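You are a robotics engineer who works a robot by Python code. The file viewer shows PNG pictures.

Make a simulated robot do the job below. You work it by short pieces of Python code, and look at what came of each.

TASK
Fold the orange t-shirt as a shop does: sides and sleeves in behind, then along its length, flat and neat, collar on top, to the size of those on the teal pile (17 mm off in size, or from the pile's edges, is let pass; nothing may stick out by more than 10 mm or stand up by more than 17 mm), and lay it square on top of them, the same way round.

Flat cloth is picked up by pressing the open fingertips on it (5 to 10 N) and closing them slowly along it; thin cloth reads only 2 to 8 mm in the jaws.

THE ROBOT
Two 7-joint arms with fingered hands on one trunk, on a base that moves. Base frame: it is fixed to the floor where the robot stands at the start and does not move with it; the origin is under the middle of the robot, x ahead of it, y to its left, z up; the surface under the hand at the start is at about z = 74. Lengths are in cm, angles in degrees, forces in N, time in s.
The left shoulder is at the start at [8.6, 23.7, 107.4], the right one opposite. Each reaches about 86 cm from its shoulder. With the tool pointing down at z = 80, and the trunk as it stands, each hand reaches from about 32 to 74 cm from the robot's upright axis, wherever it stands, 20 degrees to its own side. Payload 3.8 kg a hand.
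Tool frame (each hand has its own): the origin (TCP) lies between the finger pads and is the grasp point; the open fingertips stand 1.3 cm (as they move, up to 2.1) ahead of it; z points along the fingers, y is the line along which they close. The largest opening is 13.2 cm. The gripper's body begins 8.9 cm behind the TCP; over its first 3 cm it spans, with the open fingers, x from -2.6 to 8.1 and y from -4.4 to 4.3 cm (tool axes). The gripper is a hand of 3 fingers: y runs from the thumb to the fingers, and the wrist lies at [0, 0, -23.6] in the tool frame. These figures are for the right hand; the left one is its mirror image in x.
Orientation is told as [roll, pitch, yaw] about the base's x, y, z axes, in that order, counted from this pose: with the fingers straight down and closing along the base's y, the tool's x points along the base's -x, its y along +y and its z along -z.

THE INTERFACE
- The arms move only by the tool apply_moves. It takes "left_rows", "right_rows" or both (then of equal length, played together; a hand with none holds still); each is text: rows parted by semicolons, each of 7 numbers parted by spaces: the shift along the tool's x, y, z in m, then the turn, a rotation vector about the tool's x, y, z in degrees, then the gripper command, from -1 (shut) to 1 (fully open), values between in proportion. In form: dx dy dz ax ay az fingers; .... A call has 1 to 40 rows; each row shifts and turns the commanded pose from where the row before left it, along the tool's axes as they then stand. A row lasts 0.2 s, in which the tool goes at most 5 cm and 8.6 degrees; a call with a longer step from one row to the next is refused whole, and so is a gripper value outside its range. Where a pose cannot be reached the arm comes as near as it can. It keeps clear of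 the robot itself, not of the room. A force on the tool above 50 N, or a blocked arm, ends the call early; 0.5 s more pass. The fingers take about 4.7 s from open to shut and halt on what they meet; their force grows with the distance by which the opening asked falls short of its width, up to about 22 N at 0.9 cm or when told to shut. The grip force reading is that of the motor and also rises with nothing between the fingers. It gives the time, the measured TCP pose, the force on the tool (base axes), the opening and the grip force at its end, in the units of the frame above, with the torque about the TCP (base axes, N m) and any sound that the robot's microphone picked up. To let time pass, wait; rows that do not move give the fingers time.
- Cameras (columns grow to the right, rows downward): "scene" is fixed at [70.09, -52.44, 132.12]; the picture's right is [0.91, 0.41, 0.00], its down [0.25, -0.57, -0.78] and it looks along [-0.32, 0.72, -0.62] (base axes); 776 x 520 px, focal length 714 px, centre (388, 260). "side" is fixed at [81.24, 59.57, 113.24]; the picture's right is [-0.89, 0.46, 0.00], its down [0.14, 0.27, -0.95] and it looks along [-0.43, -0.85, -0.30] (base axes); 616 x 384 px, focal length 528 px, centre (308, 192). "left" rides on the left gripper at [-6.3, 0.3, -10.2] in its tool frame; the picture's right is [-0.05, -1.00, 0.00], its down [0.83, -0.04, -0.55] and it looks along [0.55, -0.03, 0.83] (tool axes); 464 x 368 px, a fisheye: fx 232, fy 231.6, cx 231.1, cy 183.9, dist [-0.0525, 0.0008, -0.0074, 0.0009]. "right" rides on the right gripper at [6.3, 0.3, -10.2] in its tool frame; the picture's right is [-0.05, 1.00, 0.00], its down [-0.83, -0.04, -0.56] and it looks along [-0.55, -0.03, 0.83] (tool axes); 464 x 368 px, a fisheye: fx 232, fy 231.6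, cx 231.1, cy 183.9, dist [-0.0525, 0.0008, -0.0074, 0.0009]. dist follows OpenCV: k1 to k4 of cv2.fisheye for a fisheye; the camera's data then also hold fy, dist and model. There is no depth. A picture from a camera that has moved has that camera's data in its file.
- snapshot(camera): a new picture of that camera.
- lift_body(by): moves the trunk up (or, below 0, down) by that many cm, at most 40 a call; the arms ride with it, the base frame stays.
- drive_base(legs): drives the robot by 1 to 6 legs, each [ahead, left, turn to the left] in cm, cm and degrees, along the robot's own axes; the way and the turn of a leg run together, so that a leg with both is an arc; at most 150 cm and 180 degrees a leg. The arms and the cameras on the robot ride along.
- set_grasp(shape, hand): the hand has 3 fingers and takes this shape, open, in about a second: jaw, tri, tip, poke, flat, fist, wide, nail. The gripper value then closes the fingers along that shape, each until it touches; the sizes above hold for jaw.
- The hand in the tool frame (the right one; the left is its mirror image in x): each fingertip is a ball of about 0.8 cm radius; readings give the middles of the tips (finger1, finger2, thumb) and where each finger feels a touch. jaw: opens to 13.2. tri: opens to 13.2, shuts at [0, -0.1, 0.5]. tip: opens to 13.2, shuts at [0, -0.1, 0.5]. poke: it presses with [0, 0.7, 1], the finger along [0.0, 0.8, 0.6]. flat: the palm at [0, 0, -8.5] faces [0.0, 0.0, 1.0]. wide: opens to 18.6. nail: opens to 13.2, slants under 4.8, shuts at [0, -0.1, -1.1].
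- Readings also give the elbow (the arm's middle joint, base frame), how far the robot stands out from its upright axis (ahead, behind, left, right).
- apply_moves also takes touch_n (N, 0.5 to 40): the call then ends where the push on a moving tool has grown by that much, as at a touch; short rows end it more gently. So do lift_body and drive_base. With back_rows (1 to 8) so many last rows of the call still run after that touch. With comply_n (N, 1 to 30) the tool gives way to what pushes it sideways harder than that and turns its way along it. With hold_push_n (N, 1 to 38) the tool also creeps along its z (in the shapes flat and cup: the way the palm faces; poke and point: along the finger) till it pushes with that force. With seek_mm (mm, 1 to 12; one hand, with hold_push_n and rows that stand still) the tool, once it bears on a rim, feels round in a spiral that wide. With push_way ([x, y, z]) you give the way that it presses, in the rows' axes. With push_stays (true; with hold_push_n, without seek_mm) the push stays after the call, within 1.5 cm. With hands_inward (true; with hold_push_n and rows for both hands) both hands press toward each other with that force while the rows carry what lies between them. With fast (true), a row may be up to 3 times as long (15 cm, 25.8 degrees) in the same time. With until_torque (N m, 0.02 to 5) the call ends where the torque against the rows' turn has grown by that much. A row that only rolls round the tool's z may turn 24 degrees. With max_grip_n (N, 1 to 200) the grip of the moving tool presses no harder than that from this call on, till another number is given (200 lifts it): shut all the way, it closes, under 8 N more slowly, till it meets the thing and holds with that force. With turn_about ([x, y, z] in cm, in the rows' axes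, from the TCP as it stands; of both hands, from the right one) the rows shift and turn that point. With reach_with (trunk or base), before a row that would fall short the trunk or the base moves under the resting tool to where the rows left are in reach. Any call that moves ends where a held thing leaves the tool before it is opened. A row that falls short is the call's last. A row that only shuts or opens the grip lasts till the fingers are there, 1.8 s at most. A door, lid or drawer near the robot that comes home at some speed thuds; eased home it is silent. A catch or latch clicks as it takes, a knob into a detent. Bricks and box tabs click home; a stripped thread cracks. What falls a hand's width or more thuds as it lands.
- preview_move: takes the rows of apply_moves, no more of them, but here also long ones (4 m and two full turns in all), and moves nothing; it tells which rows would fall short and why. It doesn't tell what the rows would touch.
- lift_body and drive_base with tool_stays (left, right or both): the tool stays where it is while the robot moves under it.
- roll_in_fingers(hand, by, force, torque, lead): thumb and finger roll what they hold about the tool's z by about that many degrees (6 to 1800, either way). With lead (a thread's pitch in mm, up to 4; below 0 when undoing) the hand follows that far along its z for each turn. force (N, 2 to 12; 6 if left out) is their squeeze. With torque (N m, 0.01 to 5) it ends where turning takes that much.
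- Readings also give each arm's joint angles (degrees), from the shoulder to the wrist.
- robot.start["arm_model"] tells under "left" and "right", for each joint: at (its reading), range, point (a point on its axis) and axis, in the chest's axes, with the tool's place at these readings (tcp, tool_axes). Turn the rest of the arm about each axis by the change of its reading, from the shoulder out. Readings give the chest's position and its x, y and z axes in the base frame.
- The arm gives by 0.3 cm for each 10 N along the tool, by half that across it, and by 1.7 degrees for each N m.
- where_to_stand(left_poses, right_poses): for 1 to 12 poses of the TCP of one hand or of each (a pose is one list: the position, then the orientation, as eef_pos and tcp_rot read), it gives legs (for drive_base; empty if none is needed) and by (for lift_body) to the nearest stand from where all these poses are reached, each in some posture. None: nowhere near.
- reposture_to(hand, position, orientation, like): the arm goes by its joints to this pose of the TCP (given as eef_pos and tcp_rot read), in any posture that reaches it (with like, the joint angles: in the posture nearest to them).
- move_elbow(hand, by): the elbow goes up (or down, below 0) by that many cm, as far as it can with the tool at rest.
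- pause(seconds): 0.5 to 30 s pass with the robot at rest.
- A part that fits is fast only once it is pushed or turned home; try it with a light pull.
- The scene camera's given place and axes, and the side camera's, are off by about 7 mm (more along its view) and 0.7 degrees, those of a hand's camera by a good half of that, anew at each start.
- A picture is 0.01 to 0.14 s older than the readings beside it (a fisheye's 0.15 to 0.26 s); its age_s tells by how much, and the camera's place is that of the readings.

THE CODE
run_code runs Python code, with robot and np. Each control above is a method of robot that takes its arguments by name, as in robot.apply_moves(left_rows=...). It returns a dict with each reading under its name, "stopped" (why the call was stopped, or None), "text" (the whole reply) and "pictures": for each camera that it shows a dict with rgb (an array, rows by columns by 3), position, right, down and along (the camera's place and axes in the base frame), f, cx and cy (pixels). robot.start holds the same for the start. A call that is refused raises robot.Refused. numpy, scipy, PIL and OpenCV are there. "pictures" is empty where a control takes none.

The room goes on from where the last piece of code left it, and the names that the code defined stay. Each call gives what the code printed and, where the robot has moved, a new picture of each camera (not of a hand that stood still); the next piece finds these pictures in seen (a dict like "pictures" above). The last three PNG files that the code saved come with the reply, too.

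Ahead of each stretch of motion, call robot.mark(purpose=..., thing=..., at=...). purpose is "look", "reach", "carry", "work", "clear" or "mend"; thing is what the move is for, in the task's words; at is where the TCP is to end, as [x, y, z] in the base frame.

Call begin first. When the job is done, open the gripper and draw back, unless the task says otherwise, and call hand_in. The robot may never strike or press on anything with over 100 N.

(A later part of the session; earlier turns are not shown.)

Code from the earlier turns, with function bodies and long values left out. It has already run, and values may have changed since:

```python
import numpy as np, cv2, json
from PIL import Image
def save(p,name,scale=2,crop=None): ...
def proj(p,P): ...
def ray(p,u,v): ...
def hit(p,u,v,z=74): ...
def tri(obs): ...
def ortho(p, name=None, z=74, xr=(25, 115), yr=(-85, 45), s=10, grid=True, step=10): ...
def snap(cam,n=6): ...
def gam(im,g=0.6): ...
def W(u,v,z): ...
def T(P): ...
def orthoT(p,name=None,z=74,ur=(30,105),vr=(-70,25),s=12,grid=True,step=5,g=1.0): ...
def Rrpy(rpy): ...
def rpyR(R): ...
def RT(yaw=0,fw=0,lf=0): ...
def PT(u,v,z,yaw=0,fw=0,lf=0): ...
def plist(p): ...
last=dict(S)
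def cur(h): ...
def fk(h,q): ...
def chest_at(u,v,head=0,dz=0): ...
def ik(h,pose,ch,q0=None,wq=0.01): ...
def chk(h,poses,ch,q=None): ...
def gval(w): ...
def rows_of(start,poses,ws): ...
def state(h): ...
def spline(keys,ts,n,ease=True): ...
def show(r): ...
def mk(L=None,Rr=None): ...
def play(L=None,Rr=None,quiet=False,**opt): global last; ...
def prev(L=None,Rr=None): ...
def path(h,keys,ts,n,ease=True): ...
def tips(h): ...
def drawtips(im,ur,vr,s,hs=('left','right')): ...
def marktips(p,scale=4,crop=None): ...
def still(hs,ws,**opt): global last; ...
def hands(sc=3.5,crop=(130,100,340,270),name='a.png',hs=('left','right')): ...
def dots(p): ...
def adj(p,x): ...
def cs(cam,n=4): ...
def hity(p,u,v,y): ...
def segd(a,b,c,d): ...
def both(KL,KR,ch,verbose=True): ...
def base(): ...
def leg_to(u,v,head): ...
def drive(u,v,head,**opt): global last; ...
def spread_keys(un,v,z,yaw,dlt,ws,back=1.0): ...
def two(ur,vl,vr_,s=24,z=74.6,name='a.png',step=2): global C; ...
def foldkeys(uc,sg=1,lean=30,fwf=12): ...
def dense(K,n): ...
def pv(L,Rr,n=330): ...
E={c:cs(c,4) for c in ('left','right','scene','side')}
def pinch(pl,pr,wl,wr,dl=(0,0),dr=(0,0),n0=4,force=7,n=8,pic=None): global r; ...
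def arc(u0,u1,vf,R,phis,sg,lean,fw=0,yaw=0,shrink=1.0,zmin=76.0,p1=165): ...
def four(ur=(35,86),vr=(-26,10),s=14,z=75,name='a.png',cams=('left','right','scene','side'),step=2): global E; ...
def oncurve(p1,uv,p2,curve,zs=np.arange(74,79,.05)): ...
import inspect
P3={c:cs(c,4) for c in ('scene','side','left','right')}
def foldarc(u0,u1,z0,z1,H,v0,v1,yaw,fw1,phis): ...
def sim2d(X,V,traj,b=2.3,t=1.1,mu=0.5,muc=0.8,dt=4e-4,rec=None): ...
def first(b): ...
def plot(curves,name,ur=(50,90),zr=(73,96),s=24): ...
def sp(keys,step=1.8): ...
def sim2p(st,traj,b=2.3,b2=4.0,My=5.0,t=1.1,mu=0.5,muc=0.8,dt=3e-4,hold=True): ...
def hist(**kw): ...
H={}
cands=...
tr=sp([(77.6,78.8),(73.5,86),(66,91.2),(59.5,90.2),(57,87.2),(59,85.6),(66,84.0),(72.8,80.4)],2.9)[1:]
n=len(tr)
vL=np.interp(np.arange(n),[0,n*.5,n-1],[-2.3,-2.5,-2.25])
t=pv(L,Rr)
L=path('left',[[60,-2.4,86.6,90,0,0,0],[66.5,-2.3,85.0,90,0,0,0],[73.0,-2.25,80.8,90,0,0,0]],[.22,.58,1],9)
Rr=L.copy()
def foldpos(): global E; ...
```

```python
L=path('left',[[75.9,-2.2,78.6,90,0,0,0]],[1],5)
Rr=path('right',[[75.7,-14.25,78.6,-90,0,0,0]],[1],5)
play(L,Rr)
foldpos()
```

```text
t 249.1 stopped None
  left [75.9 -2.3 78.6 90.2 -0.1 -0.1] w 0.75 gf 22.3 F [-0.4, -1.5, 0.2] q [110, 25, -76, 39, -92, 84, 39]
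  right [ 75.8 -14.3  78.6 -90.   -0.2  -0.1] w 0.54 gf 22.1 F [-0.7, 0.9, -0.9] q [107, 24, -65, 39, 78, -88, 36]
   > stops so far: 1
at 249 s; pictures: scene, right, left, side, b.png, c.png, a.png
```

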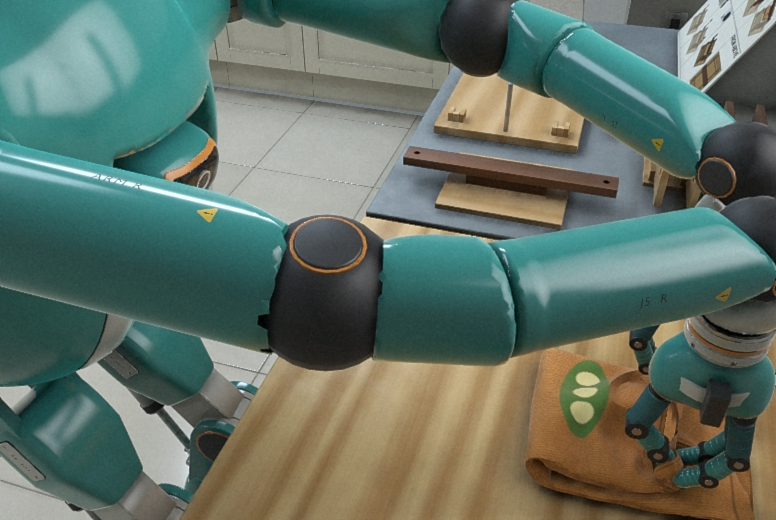

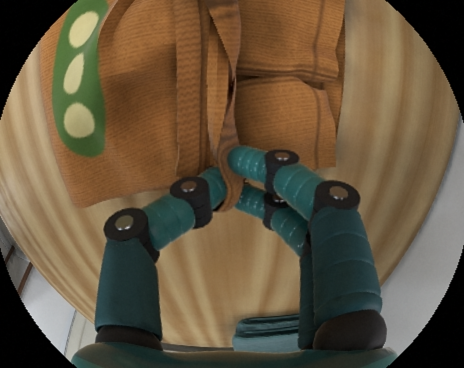

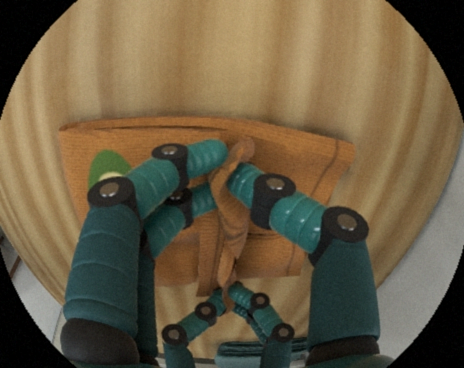

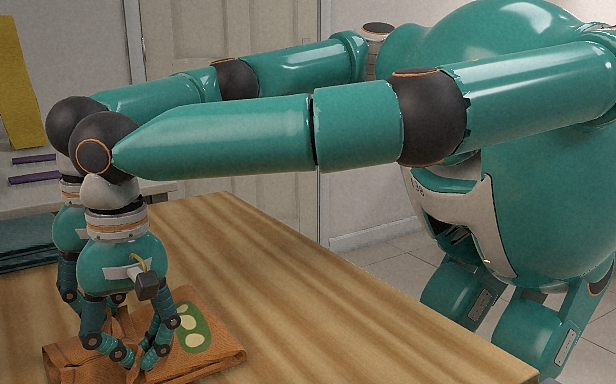

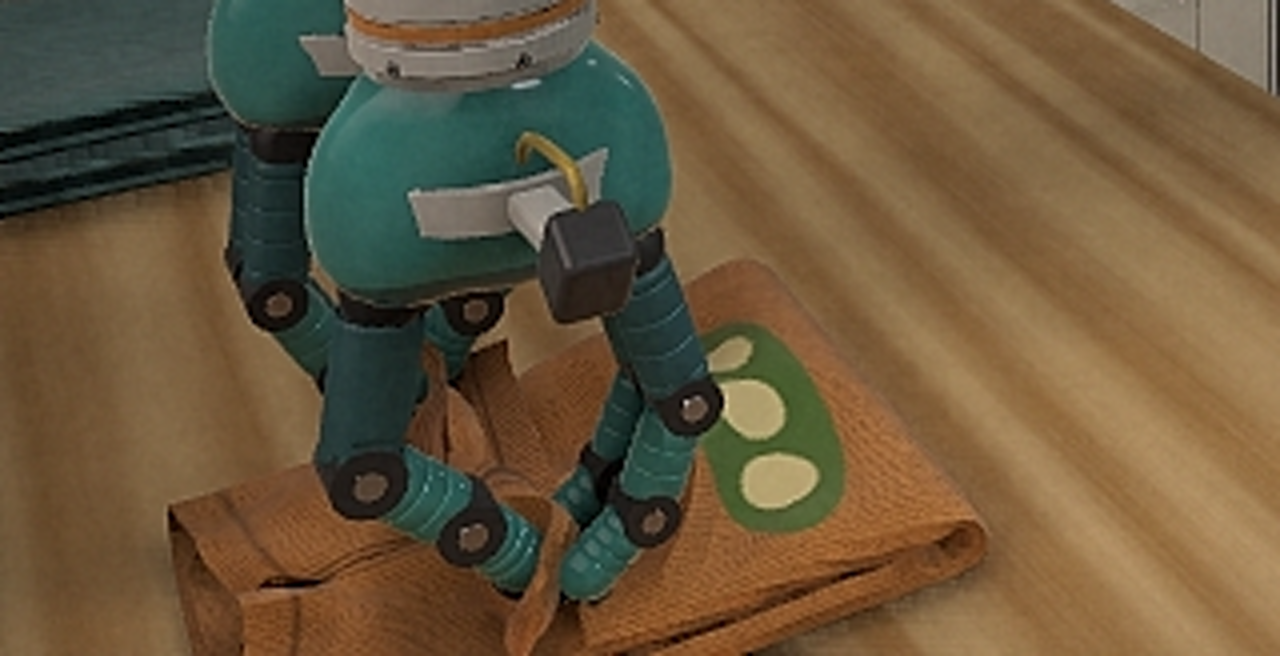

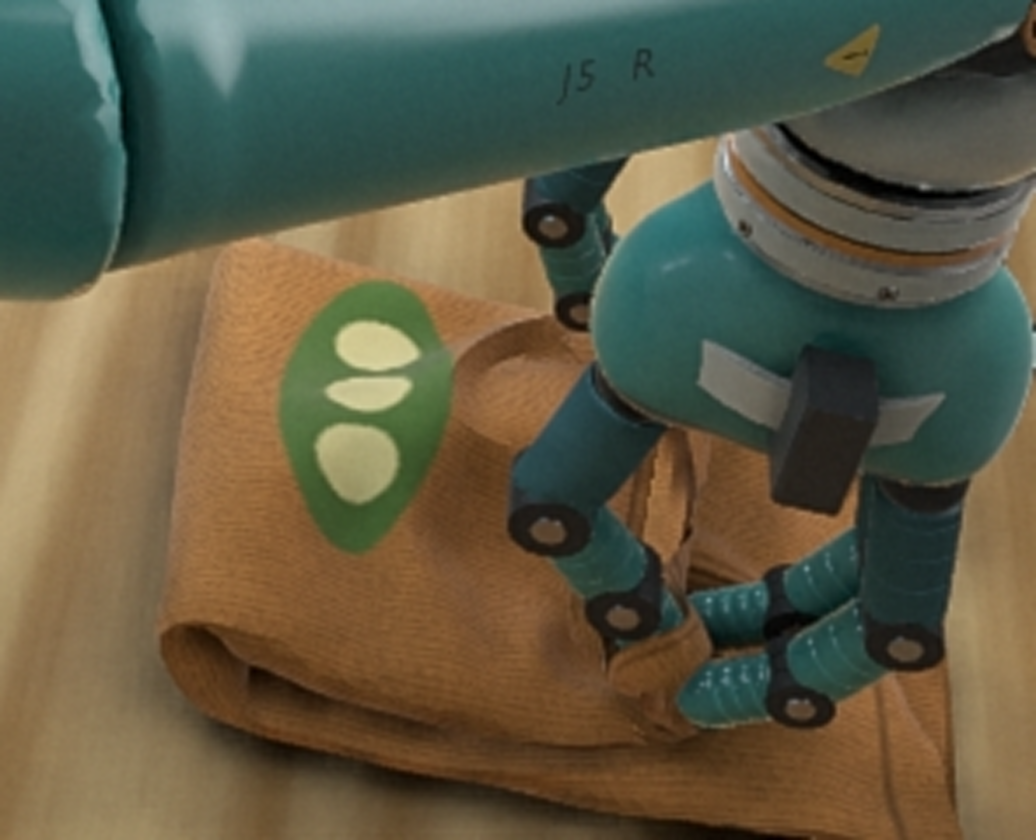

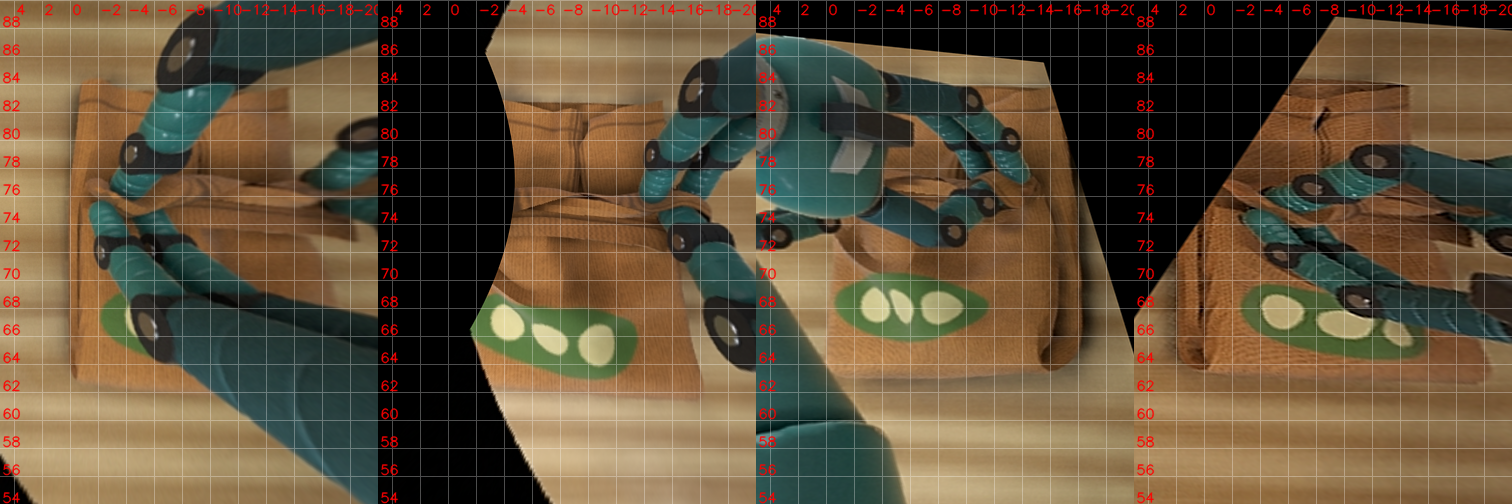

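```python
sc_=cs('scene',6); sd_=cs('side',6)
ims=[orthoT(sc_,ur=(-10,60),vr=(-45,45),s=8,z=z_,step=10,g=0.7) for z_ in (5,20)]
Image.fromarray(np.hstack(ims)).save('a.png')
save(sc_,'b.png',3,(0,280,400,520))
import os,glob
print(sorted(glob.glob('*'))[:50])
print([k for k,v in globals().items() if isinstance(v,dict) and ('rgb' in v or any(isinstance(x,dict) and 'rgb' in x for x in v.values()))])
print(robot.start['text'][:1500])
```

```text
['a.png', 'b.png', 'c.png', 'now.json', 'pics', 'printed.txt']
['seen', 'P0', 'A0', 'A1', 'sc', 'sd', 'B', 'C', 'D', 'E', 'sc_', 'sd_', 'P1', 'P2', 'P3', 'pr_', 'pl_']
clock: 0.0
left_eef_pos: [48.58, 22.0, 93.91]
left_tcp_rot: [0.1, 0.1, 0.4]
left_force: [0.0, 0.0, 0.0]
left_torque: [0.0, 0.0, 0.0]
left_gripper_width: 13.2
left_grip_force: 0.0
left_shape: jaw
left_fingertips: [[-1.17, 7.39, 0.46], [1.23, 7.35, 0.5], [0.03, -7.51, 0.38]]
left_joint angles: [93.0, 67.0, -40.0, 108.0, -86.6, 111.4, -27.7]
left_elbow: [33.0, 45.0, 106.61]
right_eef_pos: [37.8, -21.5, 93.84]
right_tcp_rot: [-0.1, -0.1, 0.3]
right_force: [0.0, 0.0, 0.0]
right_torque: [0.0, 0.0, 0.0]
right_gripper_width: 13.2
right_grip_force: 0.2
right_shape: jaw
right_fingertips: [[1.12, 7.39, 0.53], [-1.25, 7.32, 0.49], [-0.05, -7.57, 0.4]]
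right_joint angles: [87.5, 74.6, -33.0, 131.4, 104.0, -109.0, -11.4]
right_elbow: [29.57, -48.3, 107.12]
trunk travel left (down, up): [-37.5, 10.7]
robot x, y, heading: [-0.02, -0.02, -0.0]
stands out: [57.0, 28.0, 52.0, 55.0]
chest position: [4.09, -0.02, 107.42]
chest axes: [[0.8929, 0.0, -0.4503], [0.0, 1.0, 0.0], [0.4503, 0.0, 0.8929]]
at 249 s; pictures: a.png, b.png
```

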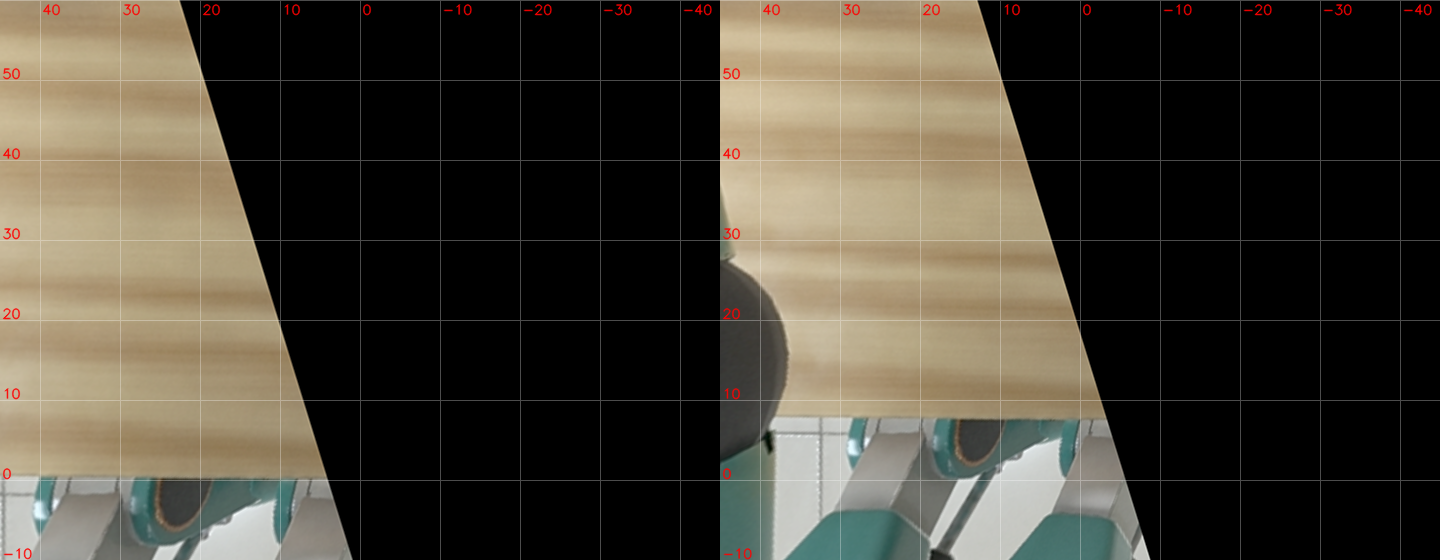

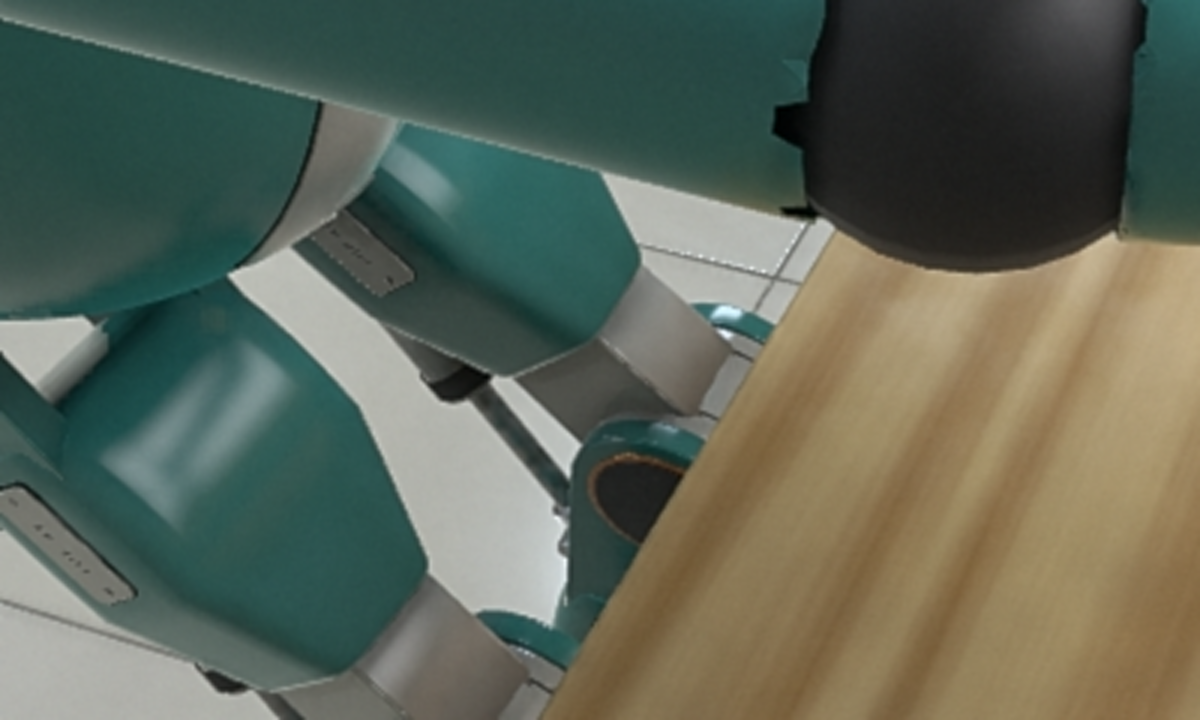

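```python
print(sorted(os.listdir('pics'))[:12],len(os.listdir('pics')))
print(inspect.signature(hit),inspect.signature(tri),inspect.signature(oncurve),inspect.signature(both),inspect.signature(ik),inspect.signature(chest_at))
def rayT(p,px):
    P0_=np.array(T(p['position'])); P1_=np.array(T(hit(p,px,0.))); return P0_,(P1_-P0_)/np.linalg.norm(P1_-P0_)
try:
    for px in [(212,445),(240,400),(170,495),(190,490)]:
        o,d=rayT(sc_,px)
        print(px,[ (v,np.round(o+d*(v-o[1])/d[1],1).tolist()) for v in (-12,-2,4,10)])
except Exception as e: print(e)
ims=[cv2.resize(gam(P3[c]['rgb'],0.7),None,fx=1.7,fy=1.7,interpolation=cv2.INTER_CUBIC) for c in ('left','right')]
Image.fromarray(np.hstack(ims)).save('a.png')
save(sd_,'b.png',3,(380,180,616,384))
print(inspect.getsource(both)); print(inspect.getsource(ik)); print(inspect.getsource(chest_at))
```

```text
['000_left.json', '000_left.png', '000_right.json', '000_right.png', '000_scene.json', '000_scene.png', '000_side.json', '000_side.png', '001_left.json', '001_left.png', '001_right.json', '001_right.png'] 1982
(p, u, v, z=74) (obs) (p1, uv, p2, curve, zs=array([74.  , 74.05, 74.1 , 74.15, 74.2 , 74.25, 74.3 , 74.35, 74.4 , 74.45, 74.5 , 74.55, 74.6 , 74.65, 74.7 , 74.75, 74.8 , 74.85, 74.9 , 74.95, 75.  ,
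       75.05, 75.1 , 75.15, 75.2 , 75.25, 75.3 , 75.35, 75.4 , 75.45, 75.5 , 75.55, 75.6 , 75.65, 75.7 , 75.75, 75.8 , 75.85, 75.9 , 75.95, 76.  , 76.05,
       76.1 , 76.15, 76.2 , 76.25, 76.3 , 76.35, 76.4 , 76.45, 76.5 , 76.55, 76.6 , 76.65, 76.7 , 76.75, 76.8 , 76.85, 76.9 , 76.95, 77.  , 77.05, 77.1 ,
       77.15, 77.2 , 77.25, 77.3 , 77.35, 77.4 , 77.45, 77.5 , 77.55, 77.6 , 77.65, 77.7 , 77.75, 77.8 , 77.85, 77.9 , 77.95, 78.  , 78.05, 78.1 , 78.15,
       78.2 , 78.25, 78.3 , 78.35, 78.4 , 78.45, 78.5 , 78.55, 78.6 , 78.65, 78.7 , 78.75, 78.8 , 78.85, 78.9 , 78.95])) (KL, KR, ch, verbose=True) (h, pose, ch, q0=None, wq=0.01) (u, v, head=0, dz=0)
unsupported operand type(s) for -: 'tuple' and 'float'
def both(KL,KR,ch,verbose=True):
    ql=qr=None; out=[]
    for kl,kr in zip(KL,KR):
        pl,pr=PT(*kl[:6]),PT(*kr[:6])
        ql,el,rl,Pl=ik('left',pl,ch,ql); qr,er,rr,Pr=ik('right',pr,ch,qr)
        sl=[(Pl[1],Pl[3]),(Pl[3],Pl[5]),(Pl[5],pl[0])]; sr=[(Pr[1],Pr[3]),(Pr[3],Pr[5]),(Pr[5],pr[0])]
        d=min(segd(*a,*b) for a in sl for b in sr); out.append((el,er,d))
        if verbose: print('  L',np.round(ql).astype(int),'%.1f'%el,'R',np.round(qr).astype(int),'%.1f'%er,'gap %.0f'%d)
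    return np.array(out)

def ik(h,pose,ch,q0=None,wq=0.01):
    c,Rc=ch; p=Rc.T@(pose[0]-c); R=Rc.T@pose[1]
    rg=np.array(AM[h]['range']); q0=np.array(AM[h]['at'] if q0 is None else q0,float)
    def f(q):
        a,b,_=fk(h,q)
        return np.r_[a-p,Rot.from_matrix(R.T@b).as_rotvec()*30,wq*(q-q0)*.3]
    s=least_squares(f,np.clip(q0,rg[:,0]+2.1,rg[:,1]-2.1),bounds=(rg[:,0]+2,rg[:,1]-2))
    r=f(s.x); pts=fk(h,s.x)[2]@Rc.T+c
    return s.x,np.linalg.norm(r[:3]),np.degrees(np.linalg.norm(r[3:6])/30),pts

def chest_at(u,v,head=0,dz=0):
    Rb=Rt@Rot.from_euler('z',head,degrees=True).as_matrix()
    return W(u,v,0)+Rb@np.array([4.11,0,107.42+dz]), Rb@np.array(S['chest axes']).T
at 249 s; pictures: a.png, b.png
```

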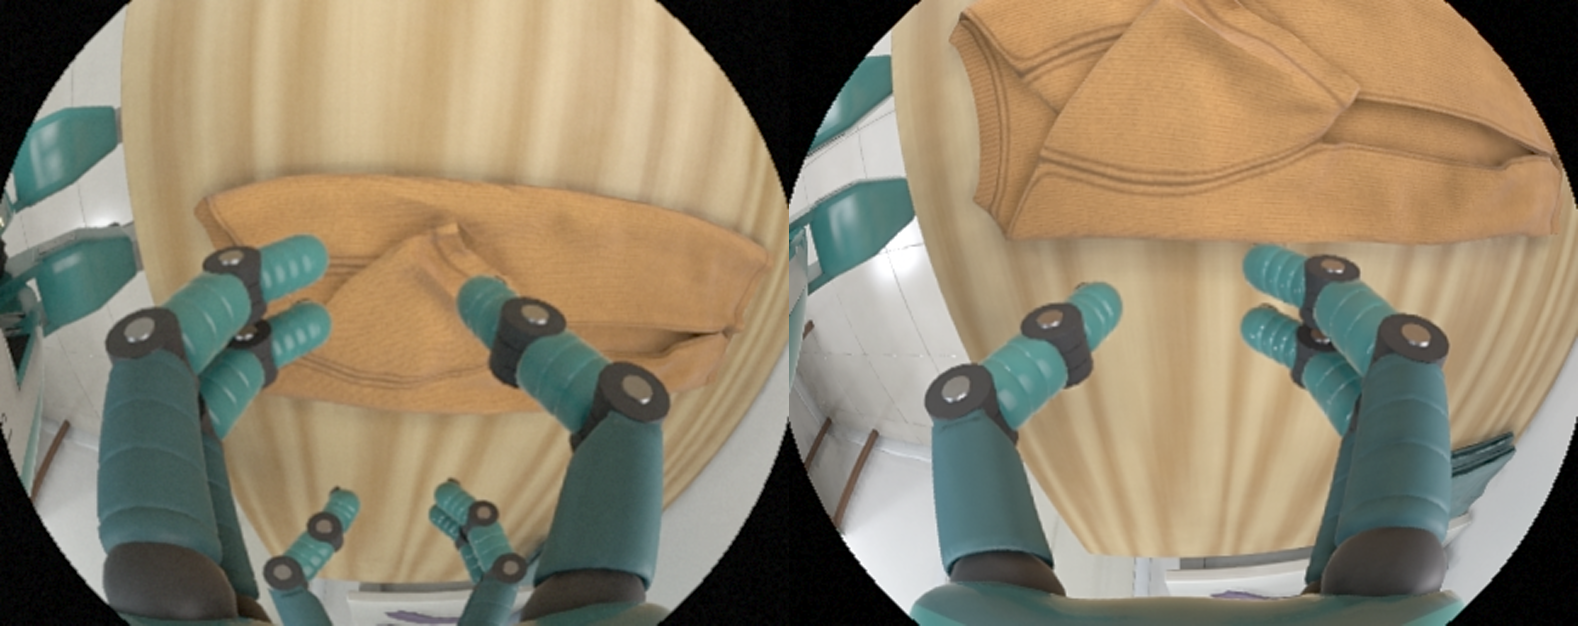

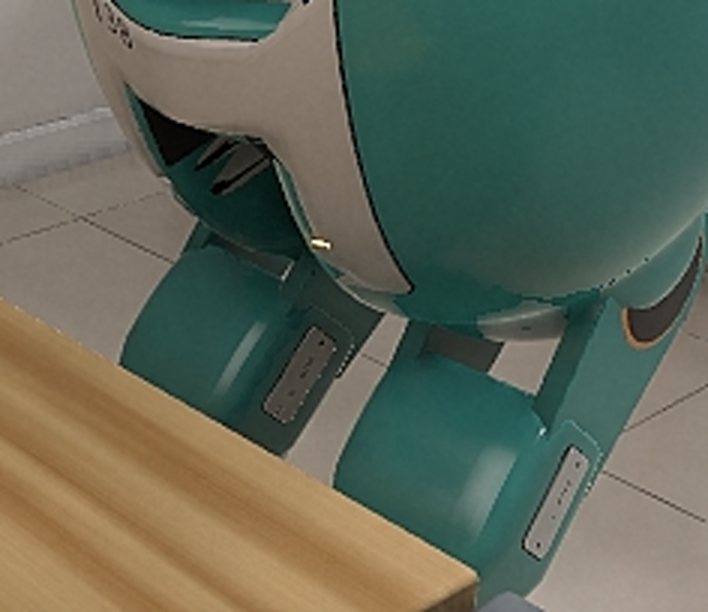

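```python
S=robot.start
import types
used=set()
for k_,v_ in list(globals().items()):
    if isinstance(v_,types.FunctionType) and v_.__globals__ is globals(): used|=set(v_.__code__.co_names)
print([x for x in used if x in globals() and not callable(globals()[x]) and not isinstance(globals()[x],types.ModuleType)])
def rayT(p,px):
    P0_=np.array(T(p['position'])); P1_=np.array(T(hit(p,px[0],px[1],0.))); return P0_,(P1_-P0_)/np.linalg.norm(P1_-P0_)
for px in [(212,460),(243,396),(170,495)]:
    o,d=rayT(sc_,px)
    print(px,[ (v,np.round(o+d*(v-o[1])/d[1],1).tolist()) for v in (-12,-2,4,10)])
print(last['text'])
```

```text
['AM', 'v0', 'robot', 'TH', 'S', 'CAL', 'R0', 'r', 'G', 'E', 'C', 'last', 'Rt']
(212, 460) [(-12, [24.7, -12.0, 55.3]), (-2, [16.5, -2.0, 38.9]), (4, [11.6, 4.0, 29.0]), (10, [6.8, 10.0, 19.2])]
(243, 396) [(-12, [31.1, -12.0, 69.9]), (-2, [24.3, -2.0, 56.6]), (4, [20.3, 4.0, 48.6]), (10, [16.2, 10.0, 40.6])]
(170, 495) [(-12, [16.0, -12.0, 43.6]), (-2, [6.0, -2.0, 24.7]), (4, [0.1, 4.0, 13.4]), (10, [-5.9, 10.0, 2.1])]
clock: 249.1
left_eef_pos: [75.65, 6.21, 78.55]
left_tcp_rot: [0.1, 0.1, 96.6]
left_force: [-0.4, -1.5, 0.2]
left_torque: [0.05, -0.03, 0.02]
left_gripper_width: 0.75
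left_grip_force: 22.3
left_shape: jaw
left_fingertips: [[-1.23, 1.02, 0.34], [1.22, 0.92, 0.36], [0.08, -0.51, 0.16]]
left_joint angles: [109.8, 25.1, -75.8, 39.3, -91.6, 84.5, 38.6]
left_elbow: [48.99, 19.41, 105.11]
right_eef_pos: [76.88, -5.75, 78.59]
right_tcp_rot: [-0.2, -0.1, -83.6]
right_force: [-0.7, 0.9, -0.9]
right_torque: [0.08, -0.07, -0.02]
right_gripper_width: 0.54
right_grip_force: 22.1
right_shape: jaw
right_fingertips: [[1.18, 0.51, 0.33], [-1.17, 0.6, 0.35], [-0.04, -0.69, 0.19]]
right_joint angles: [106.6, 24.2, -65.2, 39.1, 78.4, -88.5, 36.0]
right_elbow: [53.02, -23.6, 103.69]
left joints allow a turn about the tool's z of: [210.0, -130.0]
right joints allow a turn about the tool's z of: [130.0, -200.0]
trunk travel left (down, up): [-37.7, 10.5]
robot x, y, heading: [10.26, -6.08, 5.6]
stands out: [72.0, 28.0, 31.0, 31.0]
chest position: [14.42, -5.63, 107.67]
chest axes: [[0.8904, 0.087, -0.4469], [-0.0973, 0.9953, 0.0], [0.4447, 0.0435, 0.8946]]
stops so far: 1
at 249 s; pictures: none, as the robot has not moved
```

```python
robot.mark(purpose='work',thing='orange t-shirt: fold along its length',at=[float(x) for x in W(77,-14.3,78.8)])
drive(16.8,-8.2,-0.3,tool_stays='both')
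L=path('left',[[77.1,-2.25,78.9,90,0,0,0]],[1],4)
Rr=path('right',[[77.0,-14.3,78.9,-90,0,0,0]],[1],4)
play(L,Rr)
foldpos()
```

```text
leg [ 7.3 -0.9  0.5]
t 251.7 stopped None
  left [76.  -2.3 78.6 89.8  0.2  0.2] w 0.75 gf 22.1 F [0.1, -1.1, -0.2] q [106, 39, -76, 73, -93, 84, 58]
  right [ 75.8 -14.4  78.5 -90.1   0.1  -0.2] w 0.54 gf 22.1 F [-0.4, 0.9, -0.7] q [101, 36, -66, 72, 79, -90, 57]
   > stops so far: 1
  base [16.75 -8.46 -0.3 ] chest [ 21.02  -8.21 107.55]
t 252.7 stopped None
  left [77.1 -2.3 78.9 89.8  0.1  0.2] w 0.75 gf 21.5 F [-0.3, -1.0, 0.2] q [107, 38, -76, 69, -93, 85, 55]
  right [ 77.  -14.3  79.  -90.1   0.1  -0.2] w 0.54 gf 22.0 F [-0.6, 0.7, -0.9] q [102, 35, -66, 68, 80, -91, 54]
   > stops so far: 1
at 253 s; pictures: scene, right, left, side, b.png, c.png, a.png
```

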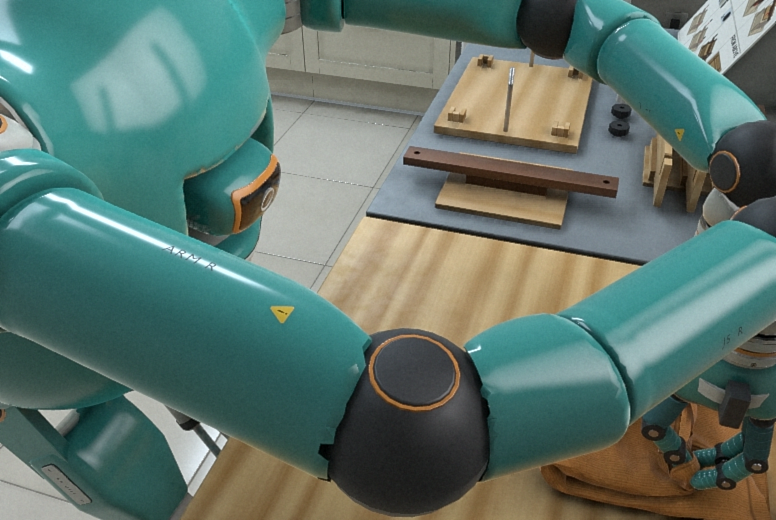

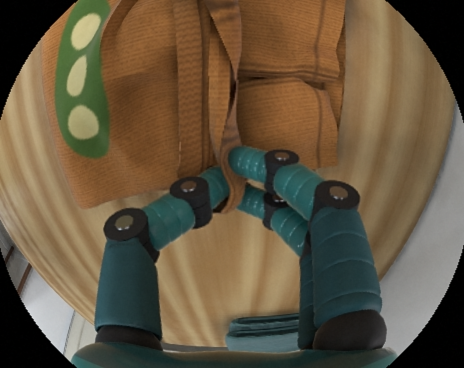

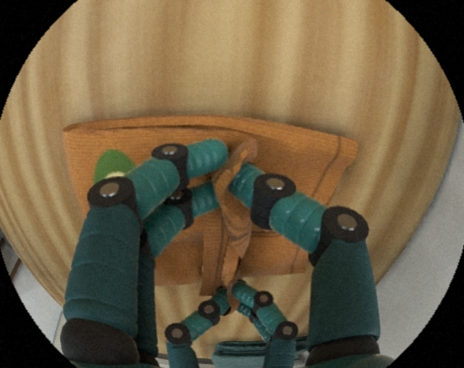

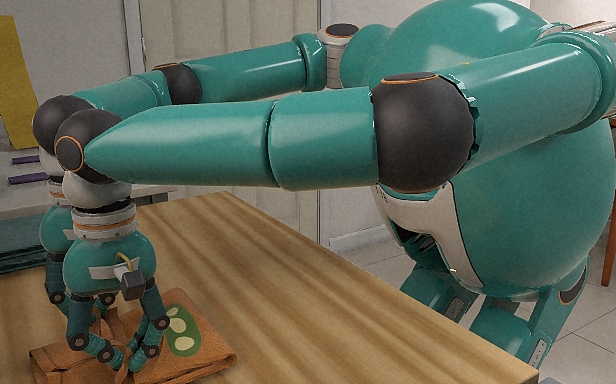

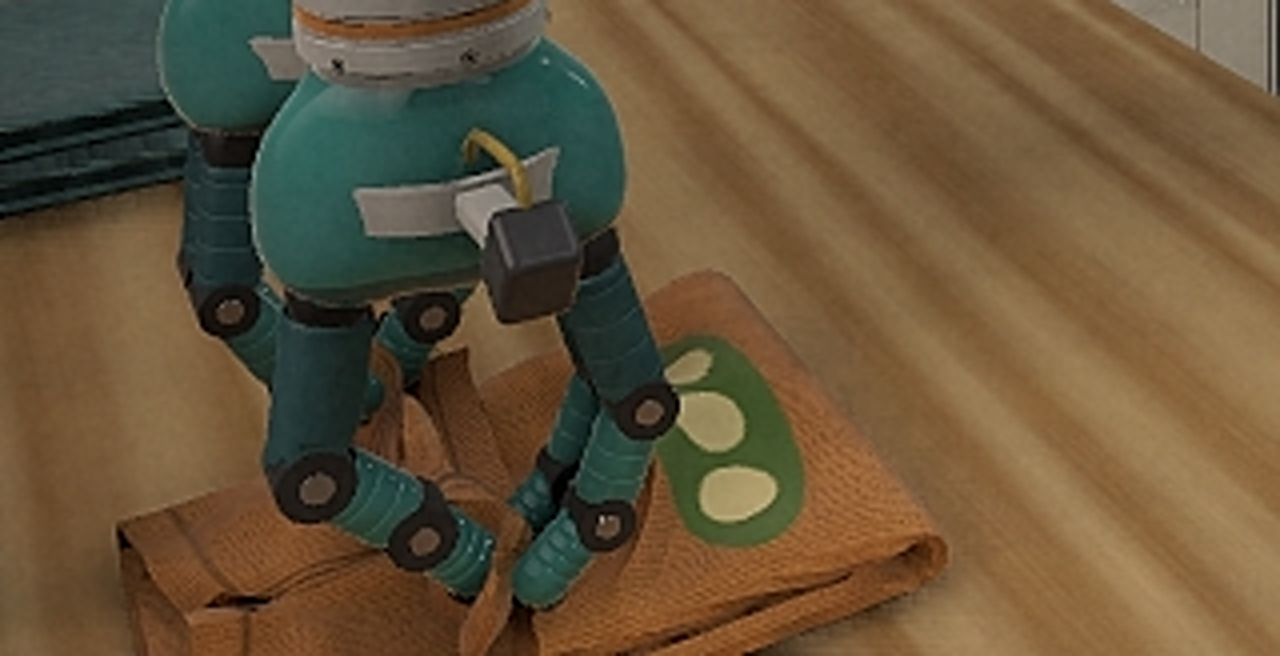

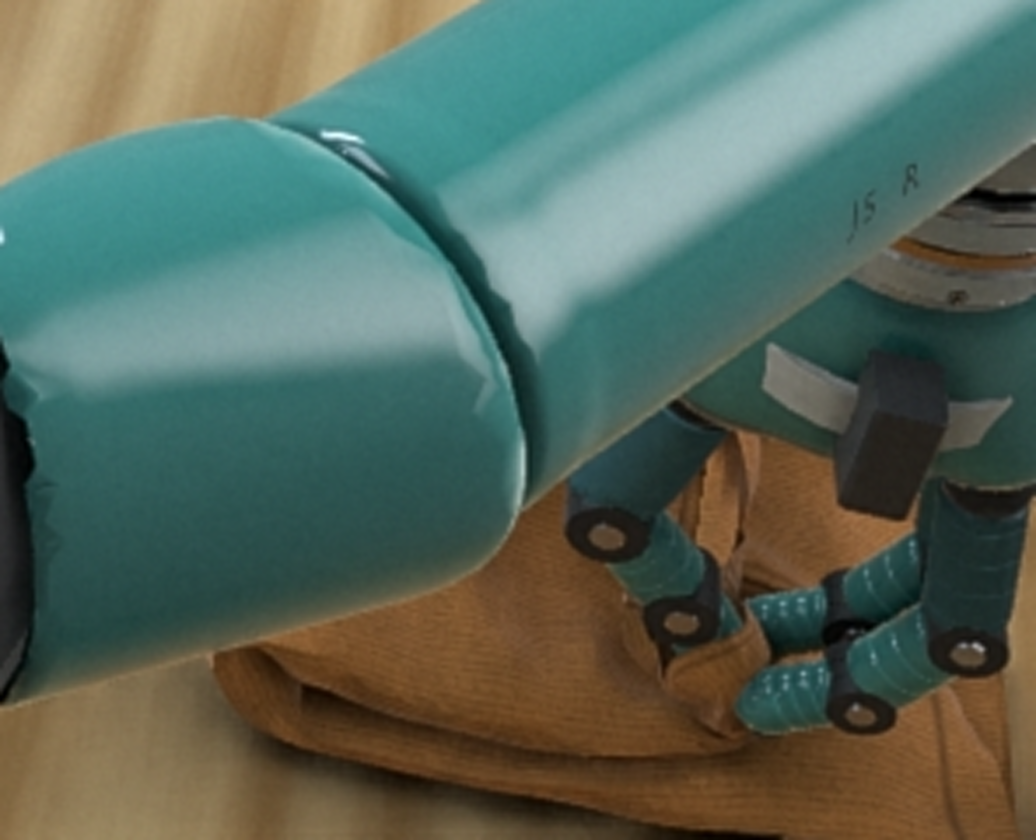

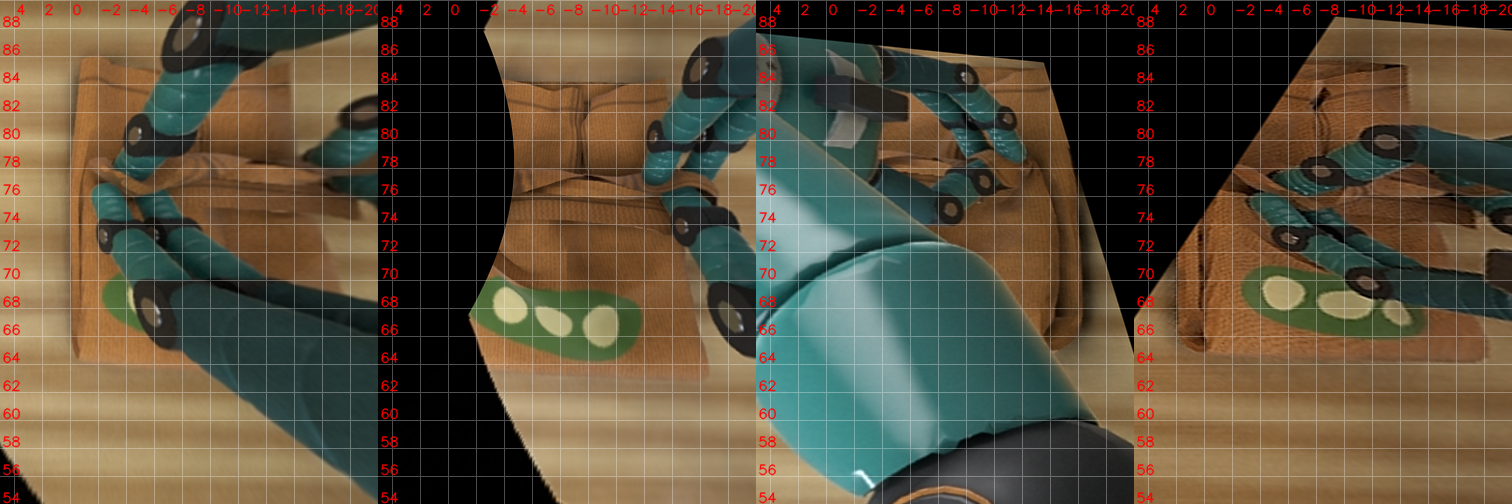

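```python
L=path('left',[[77.7,-2.3,78.7,90,0,0,6.6]],[1],12,ease=False)
Rr=path('right',[[77.6,-14.3,78.7,-90,0,0,6.6]],[1],12,ease=False)
L[:,6]=np.linspace(1.2,6.6,12); Rr[:,6]=L[:,6]
play(L,Rr)
save(cs('side',6),'b.png',5,(0,250,260,384))
save(cs('scene',6),'c.png',4.5,(530,370,776,520))
ims=[cv2.resize(snap(h,4)['rgb'][y0:y0+230,90:370],None,fx=2.8,fy=2.8,interpolation=cv2.INTER_CUBIC) for h,y0 in (('left',100),('right',0))]
Image.fromarray(np.hstack(ims)).save('a.png')
```

```text
t 257.9 stopped None
  left [77.7 -2.2 78.8 90.3 -0.2 -0.3] w 6.54 gf 0.0 F [-0.3, 0.0, 0.2] q [107, 37, -76, 67, -92, 85, 54]
  right [ 77.6 -14.3  78.7 -90.1  -0.1   0.3] w 6.48 gf 0.2 F [-0.2, -0.2, -1.0] q [102, 34, -66, 66, 80, -90, 52]
   > stops so far: 1
at 258 s; pictures: scene, right, left, side, b.png, c.png, a.png
```

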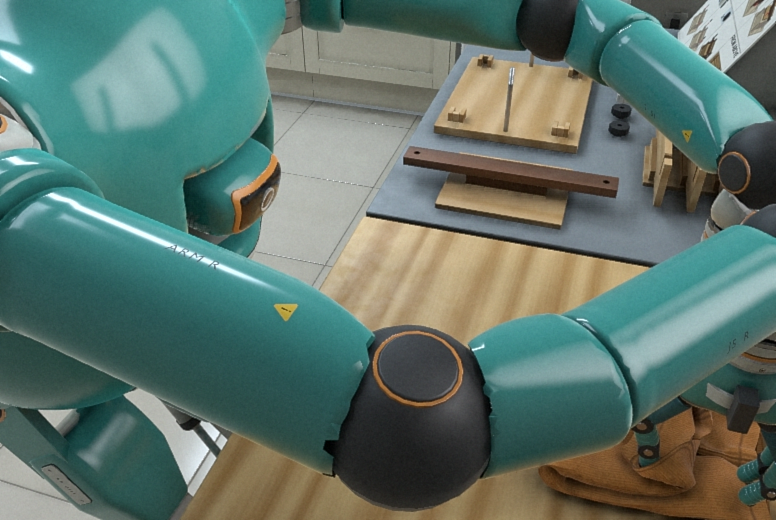

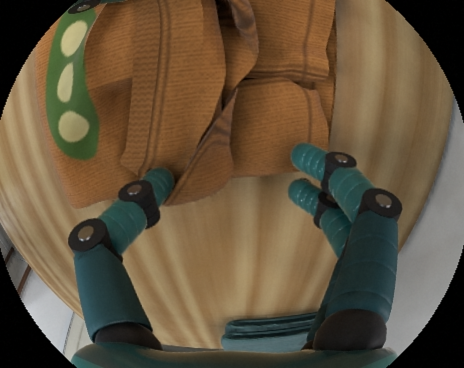

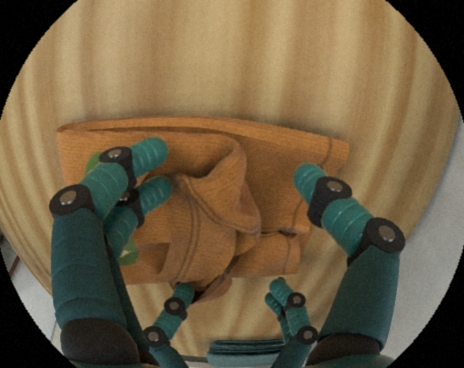

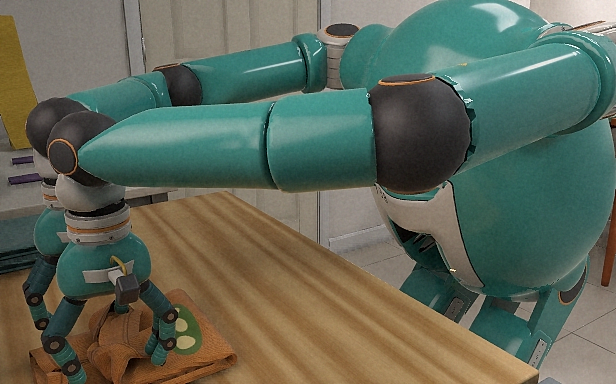

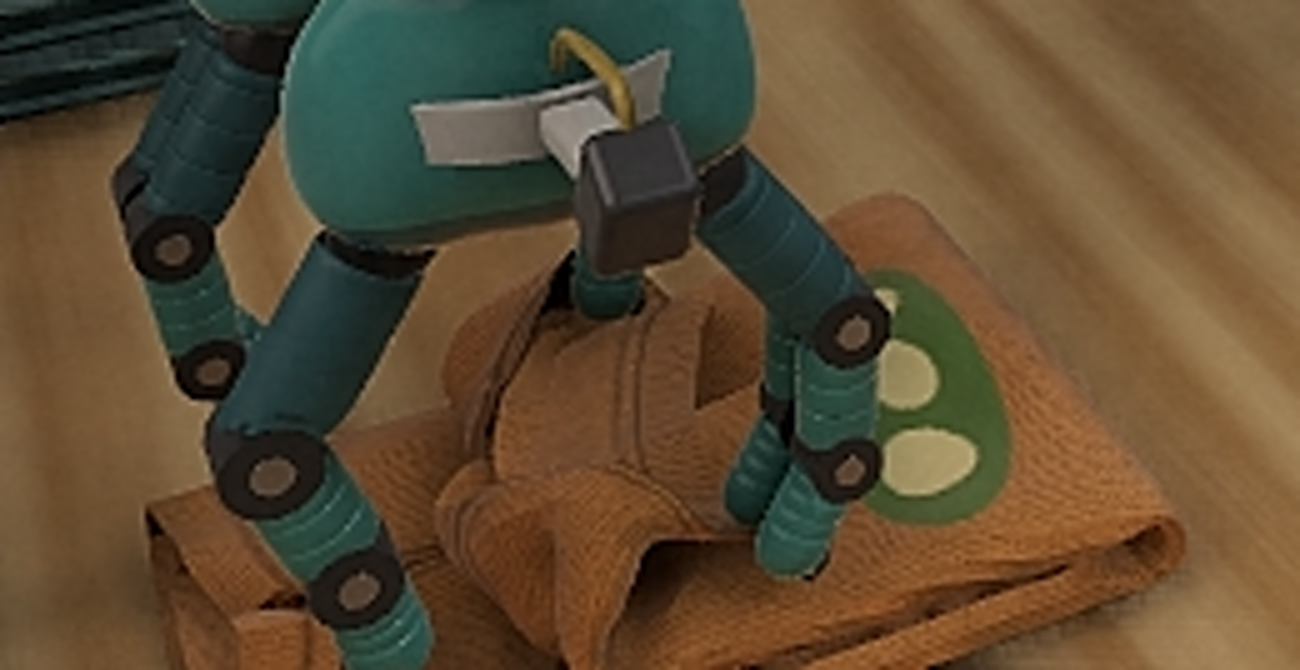

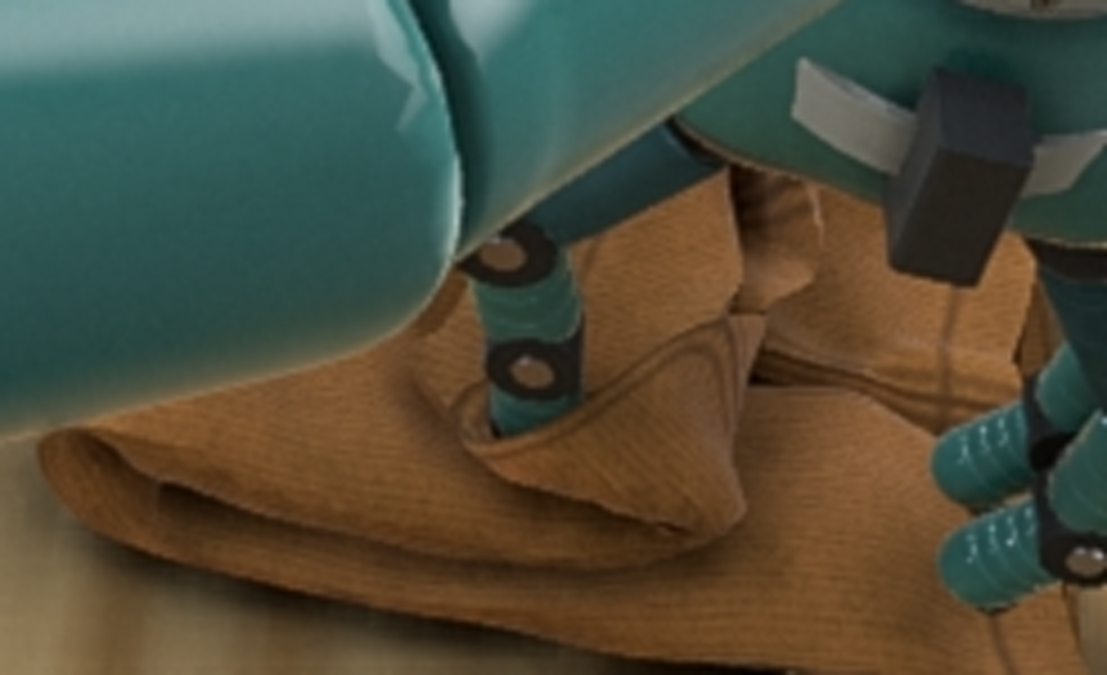

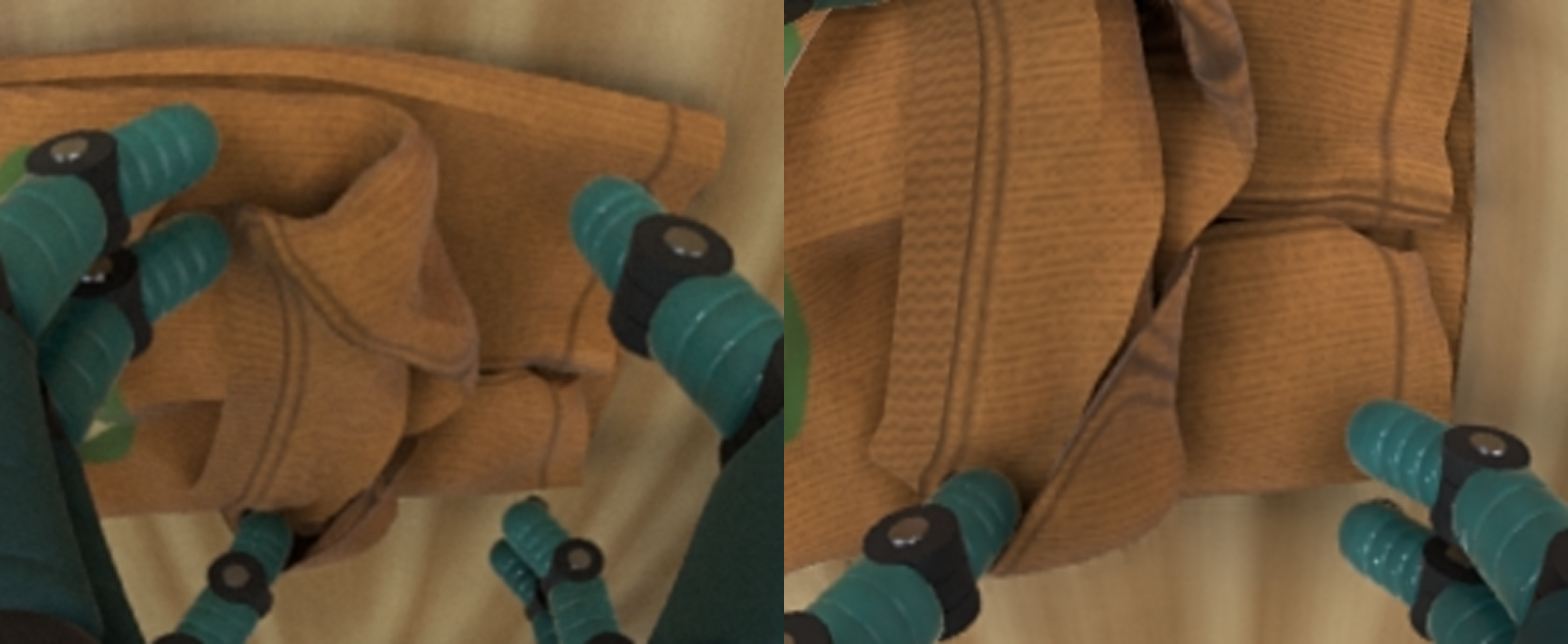

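```python
robot.mark(purpose='reach',thing='orange t-shirt: folded end',at=[float(x) for x in W(65.6,-15,76.5)])
L=path('left',[[76.4,-2.3,82,90,1,0,6.6],[71,-2.5,84.5,90,5,0,5.5],[65.6,-2.7,81.0,90,8,0,4.4]],[.28,.62,1],12)
Rr=path('right',[[76.0,-14.3,82,-90,1,0,6.6],[71,-14.7,84.5,-90,5,0,5.5],[65.6,-15.0,81.0,-90,8,0,4.4]],[.28,.62,1],12)
t=pv(L,Rr)
if 'every row' in t:
    play(L,Rr)
    save(cs('side',6),'b.png',4,(0,220,320,384))
    E={c:cs(c,4) for c in ('left','right','scene','side')}
    ur=(58,90); vr=(-22,4); s=22
    ims=[drawtips(orthoT(E[c],ur=ur,vr=vr,s=s,z=75.8,step=2),ur,vr,s,('left','right')) for c in ('left','right','scene')]
    Image.fromarray(np.hstack(ims)).save('a.png')
```

```text
every row is in reach
t 260.8 stopped None
  left [65.6 -2.7 81.  89.9  8.   0.1] w 4.44 gf 0.1 F [-0.1, -0.2, 0.1] q [106, 49, -76, 109, -101, 85, 84]
  right [ 65.6 -15.1  81.  -89.9   7.7   0.1] w 4.26 gf 0.1 F [-0.2, -0.1, -0.9] q [97, 48, -65, 109, 74, -93, 81]
   > stops so far: 1
at 261 s; pictures: scene, right, left, side, b.png, a.png
```

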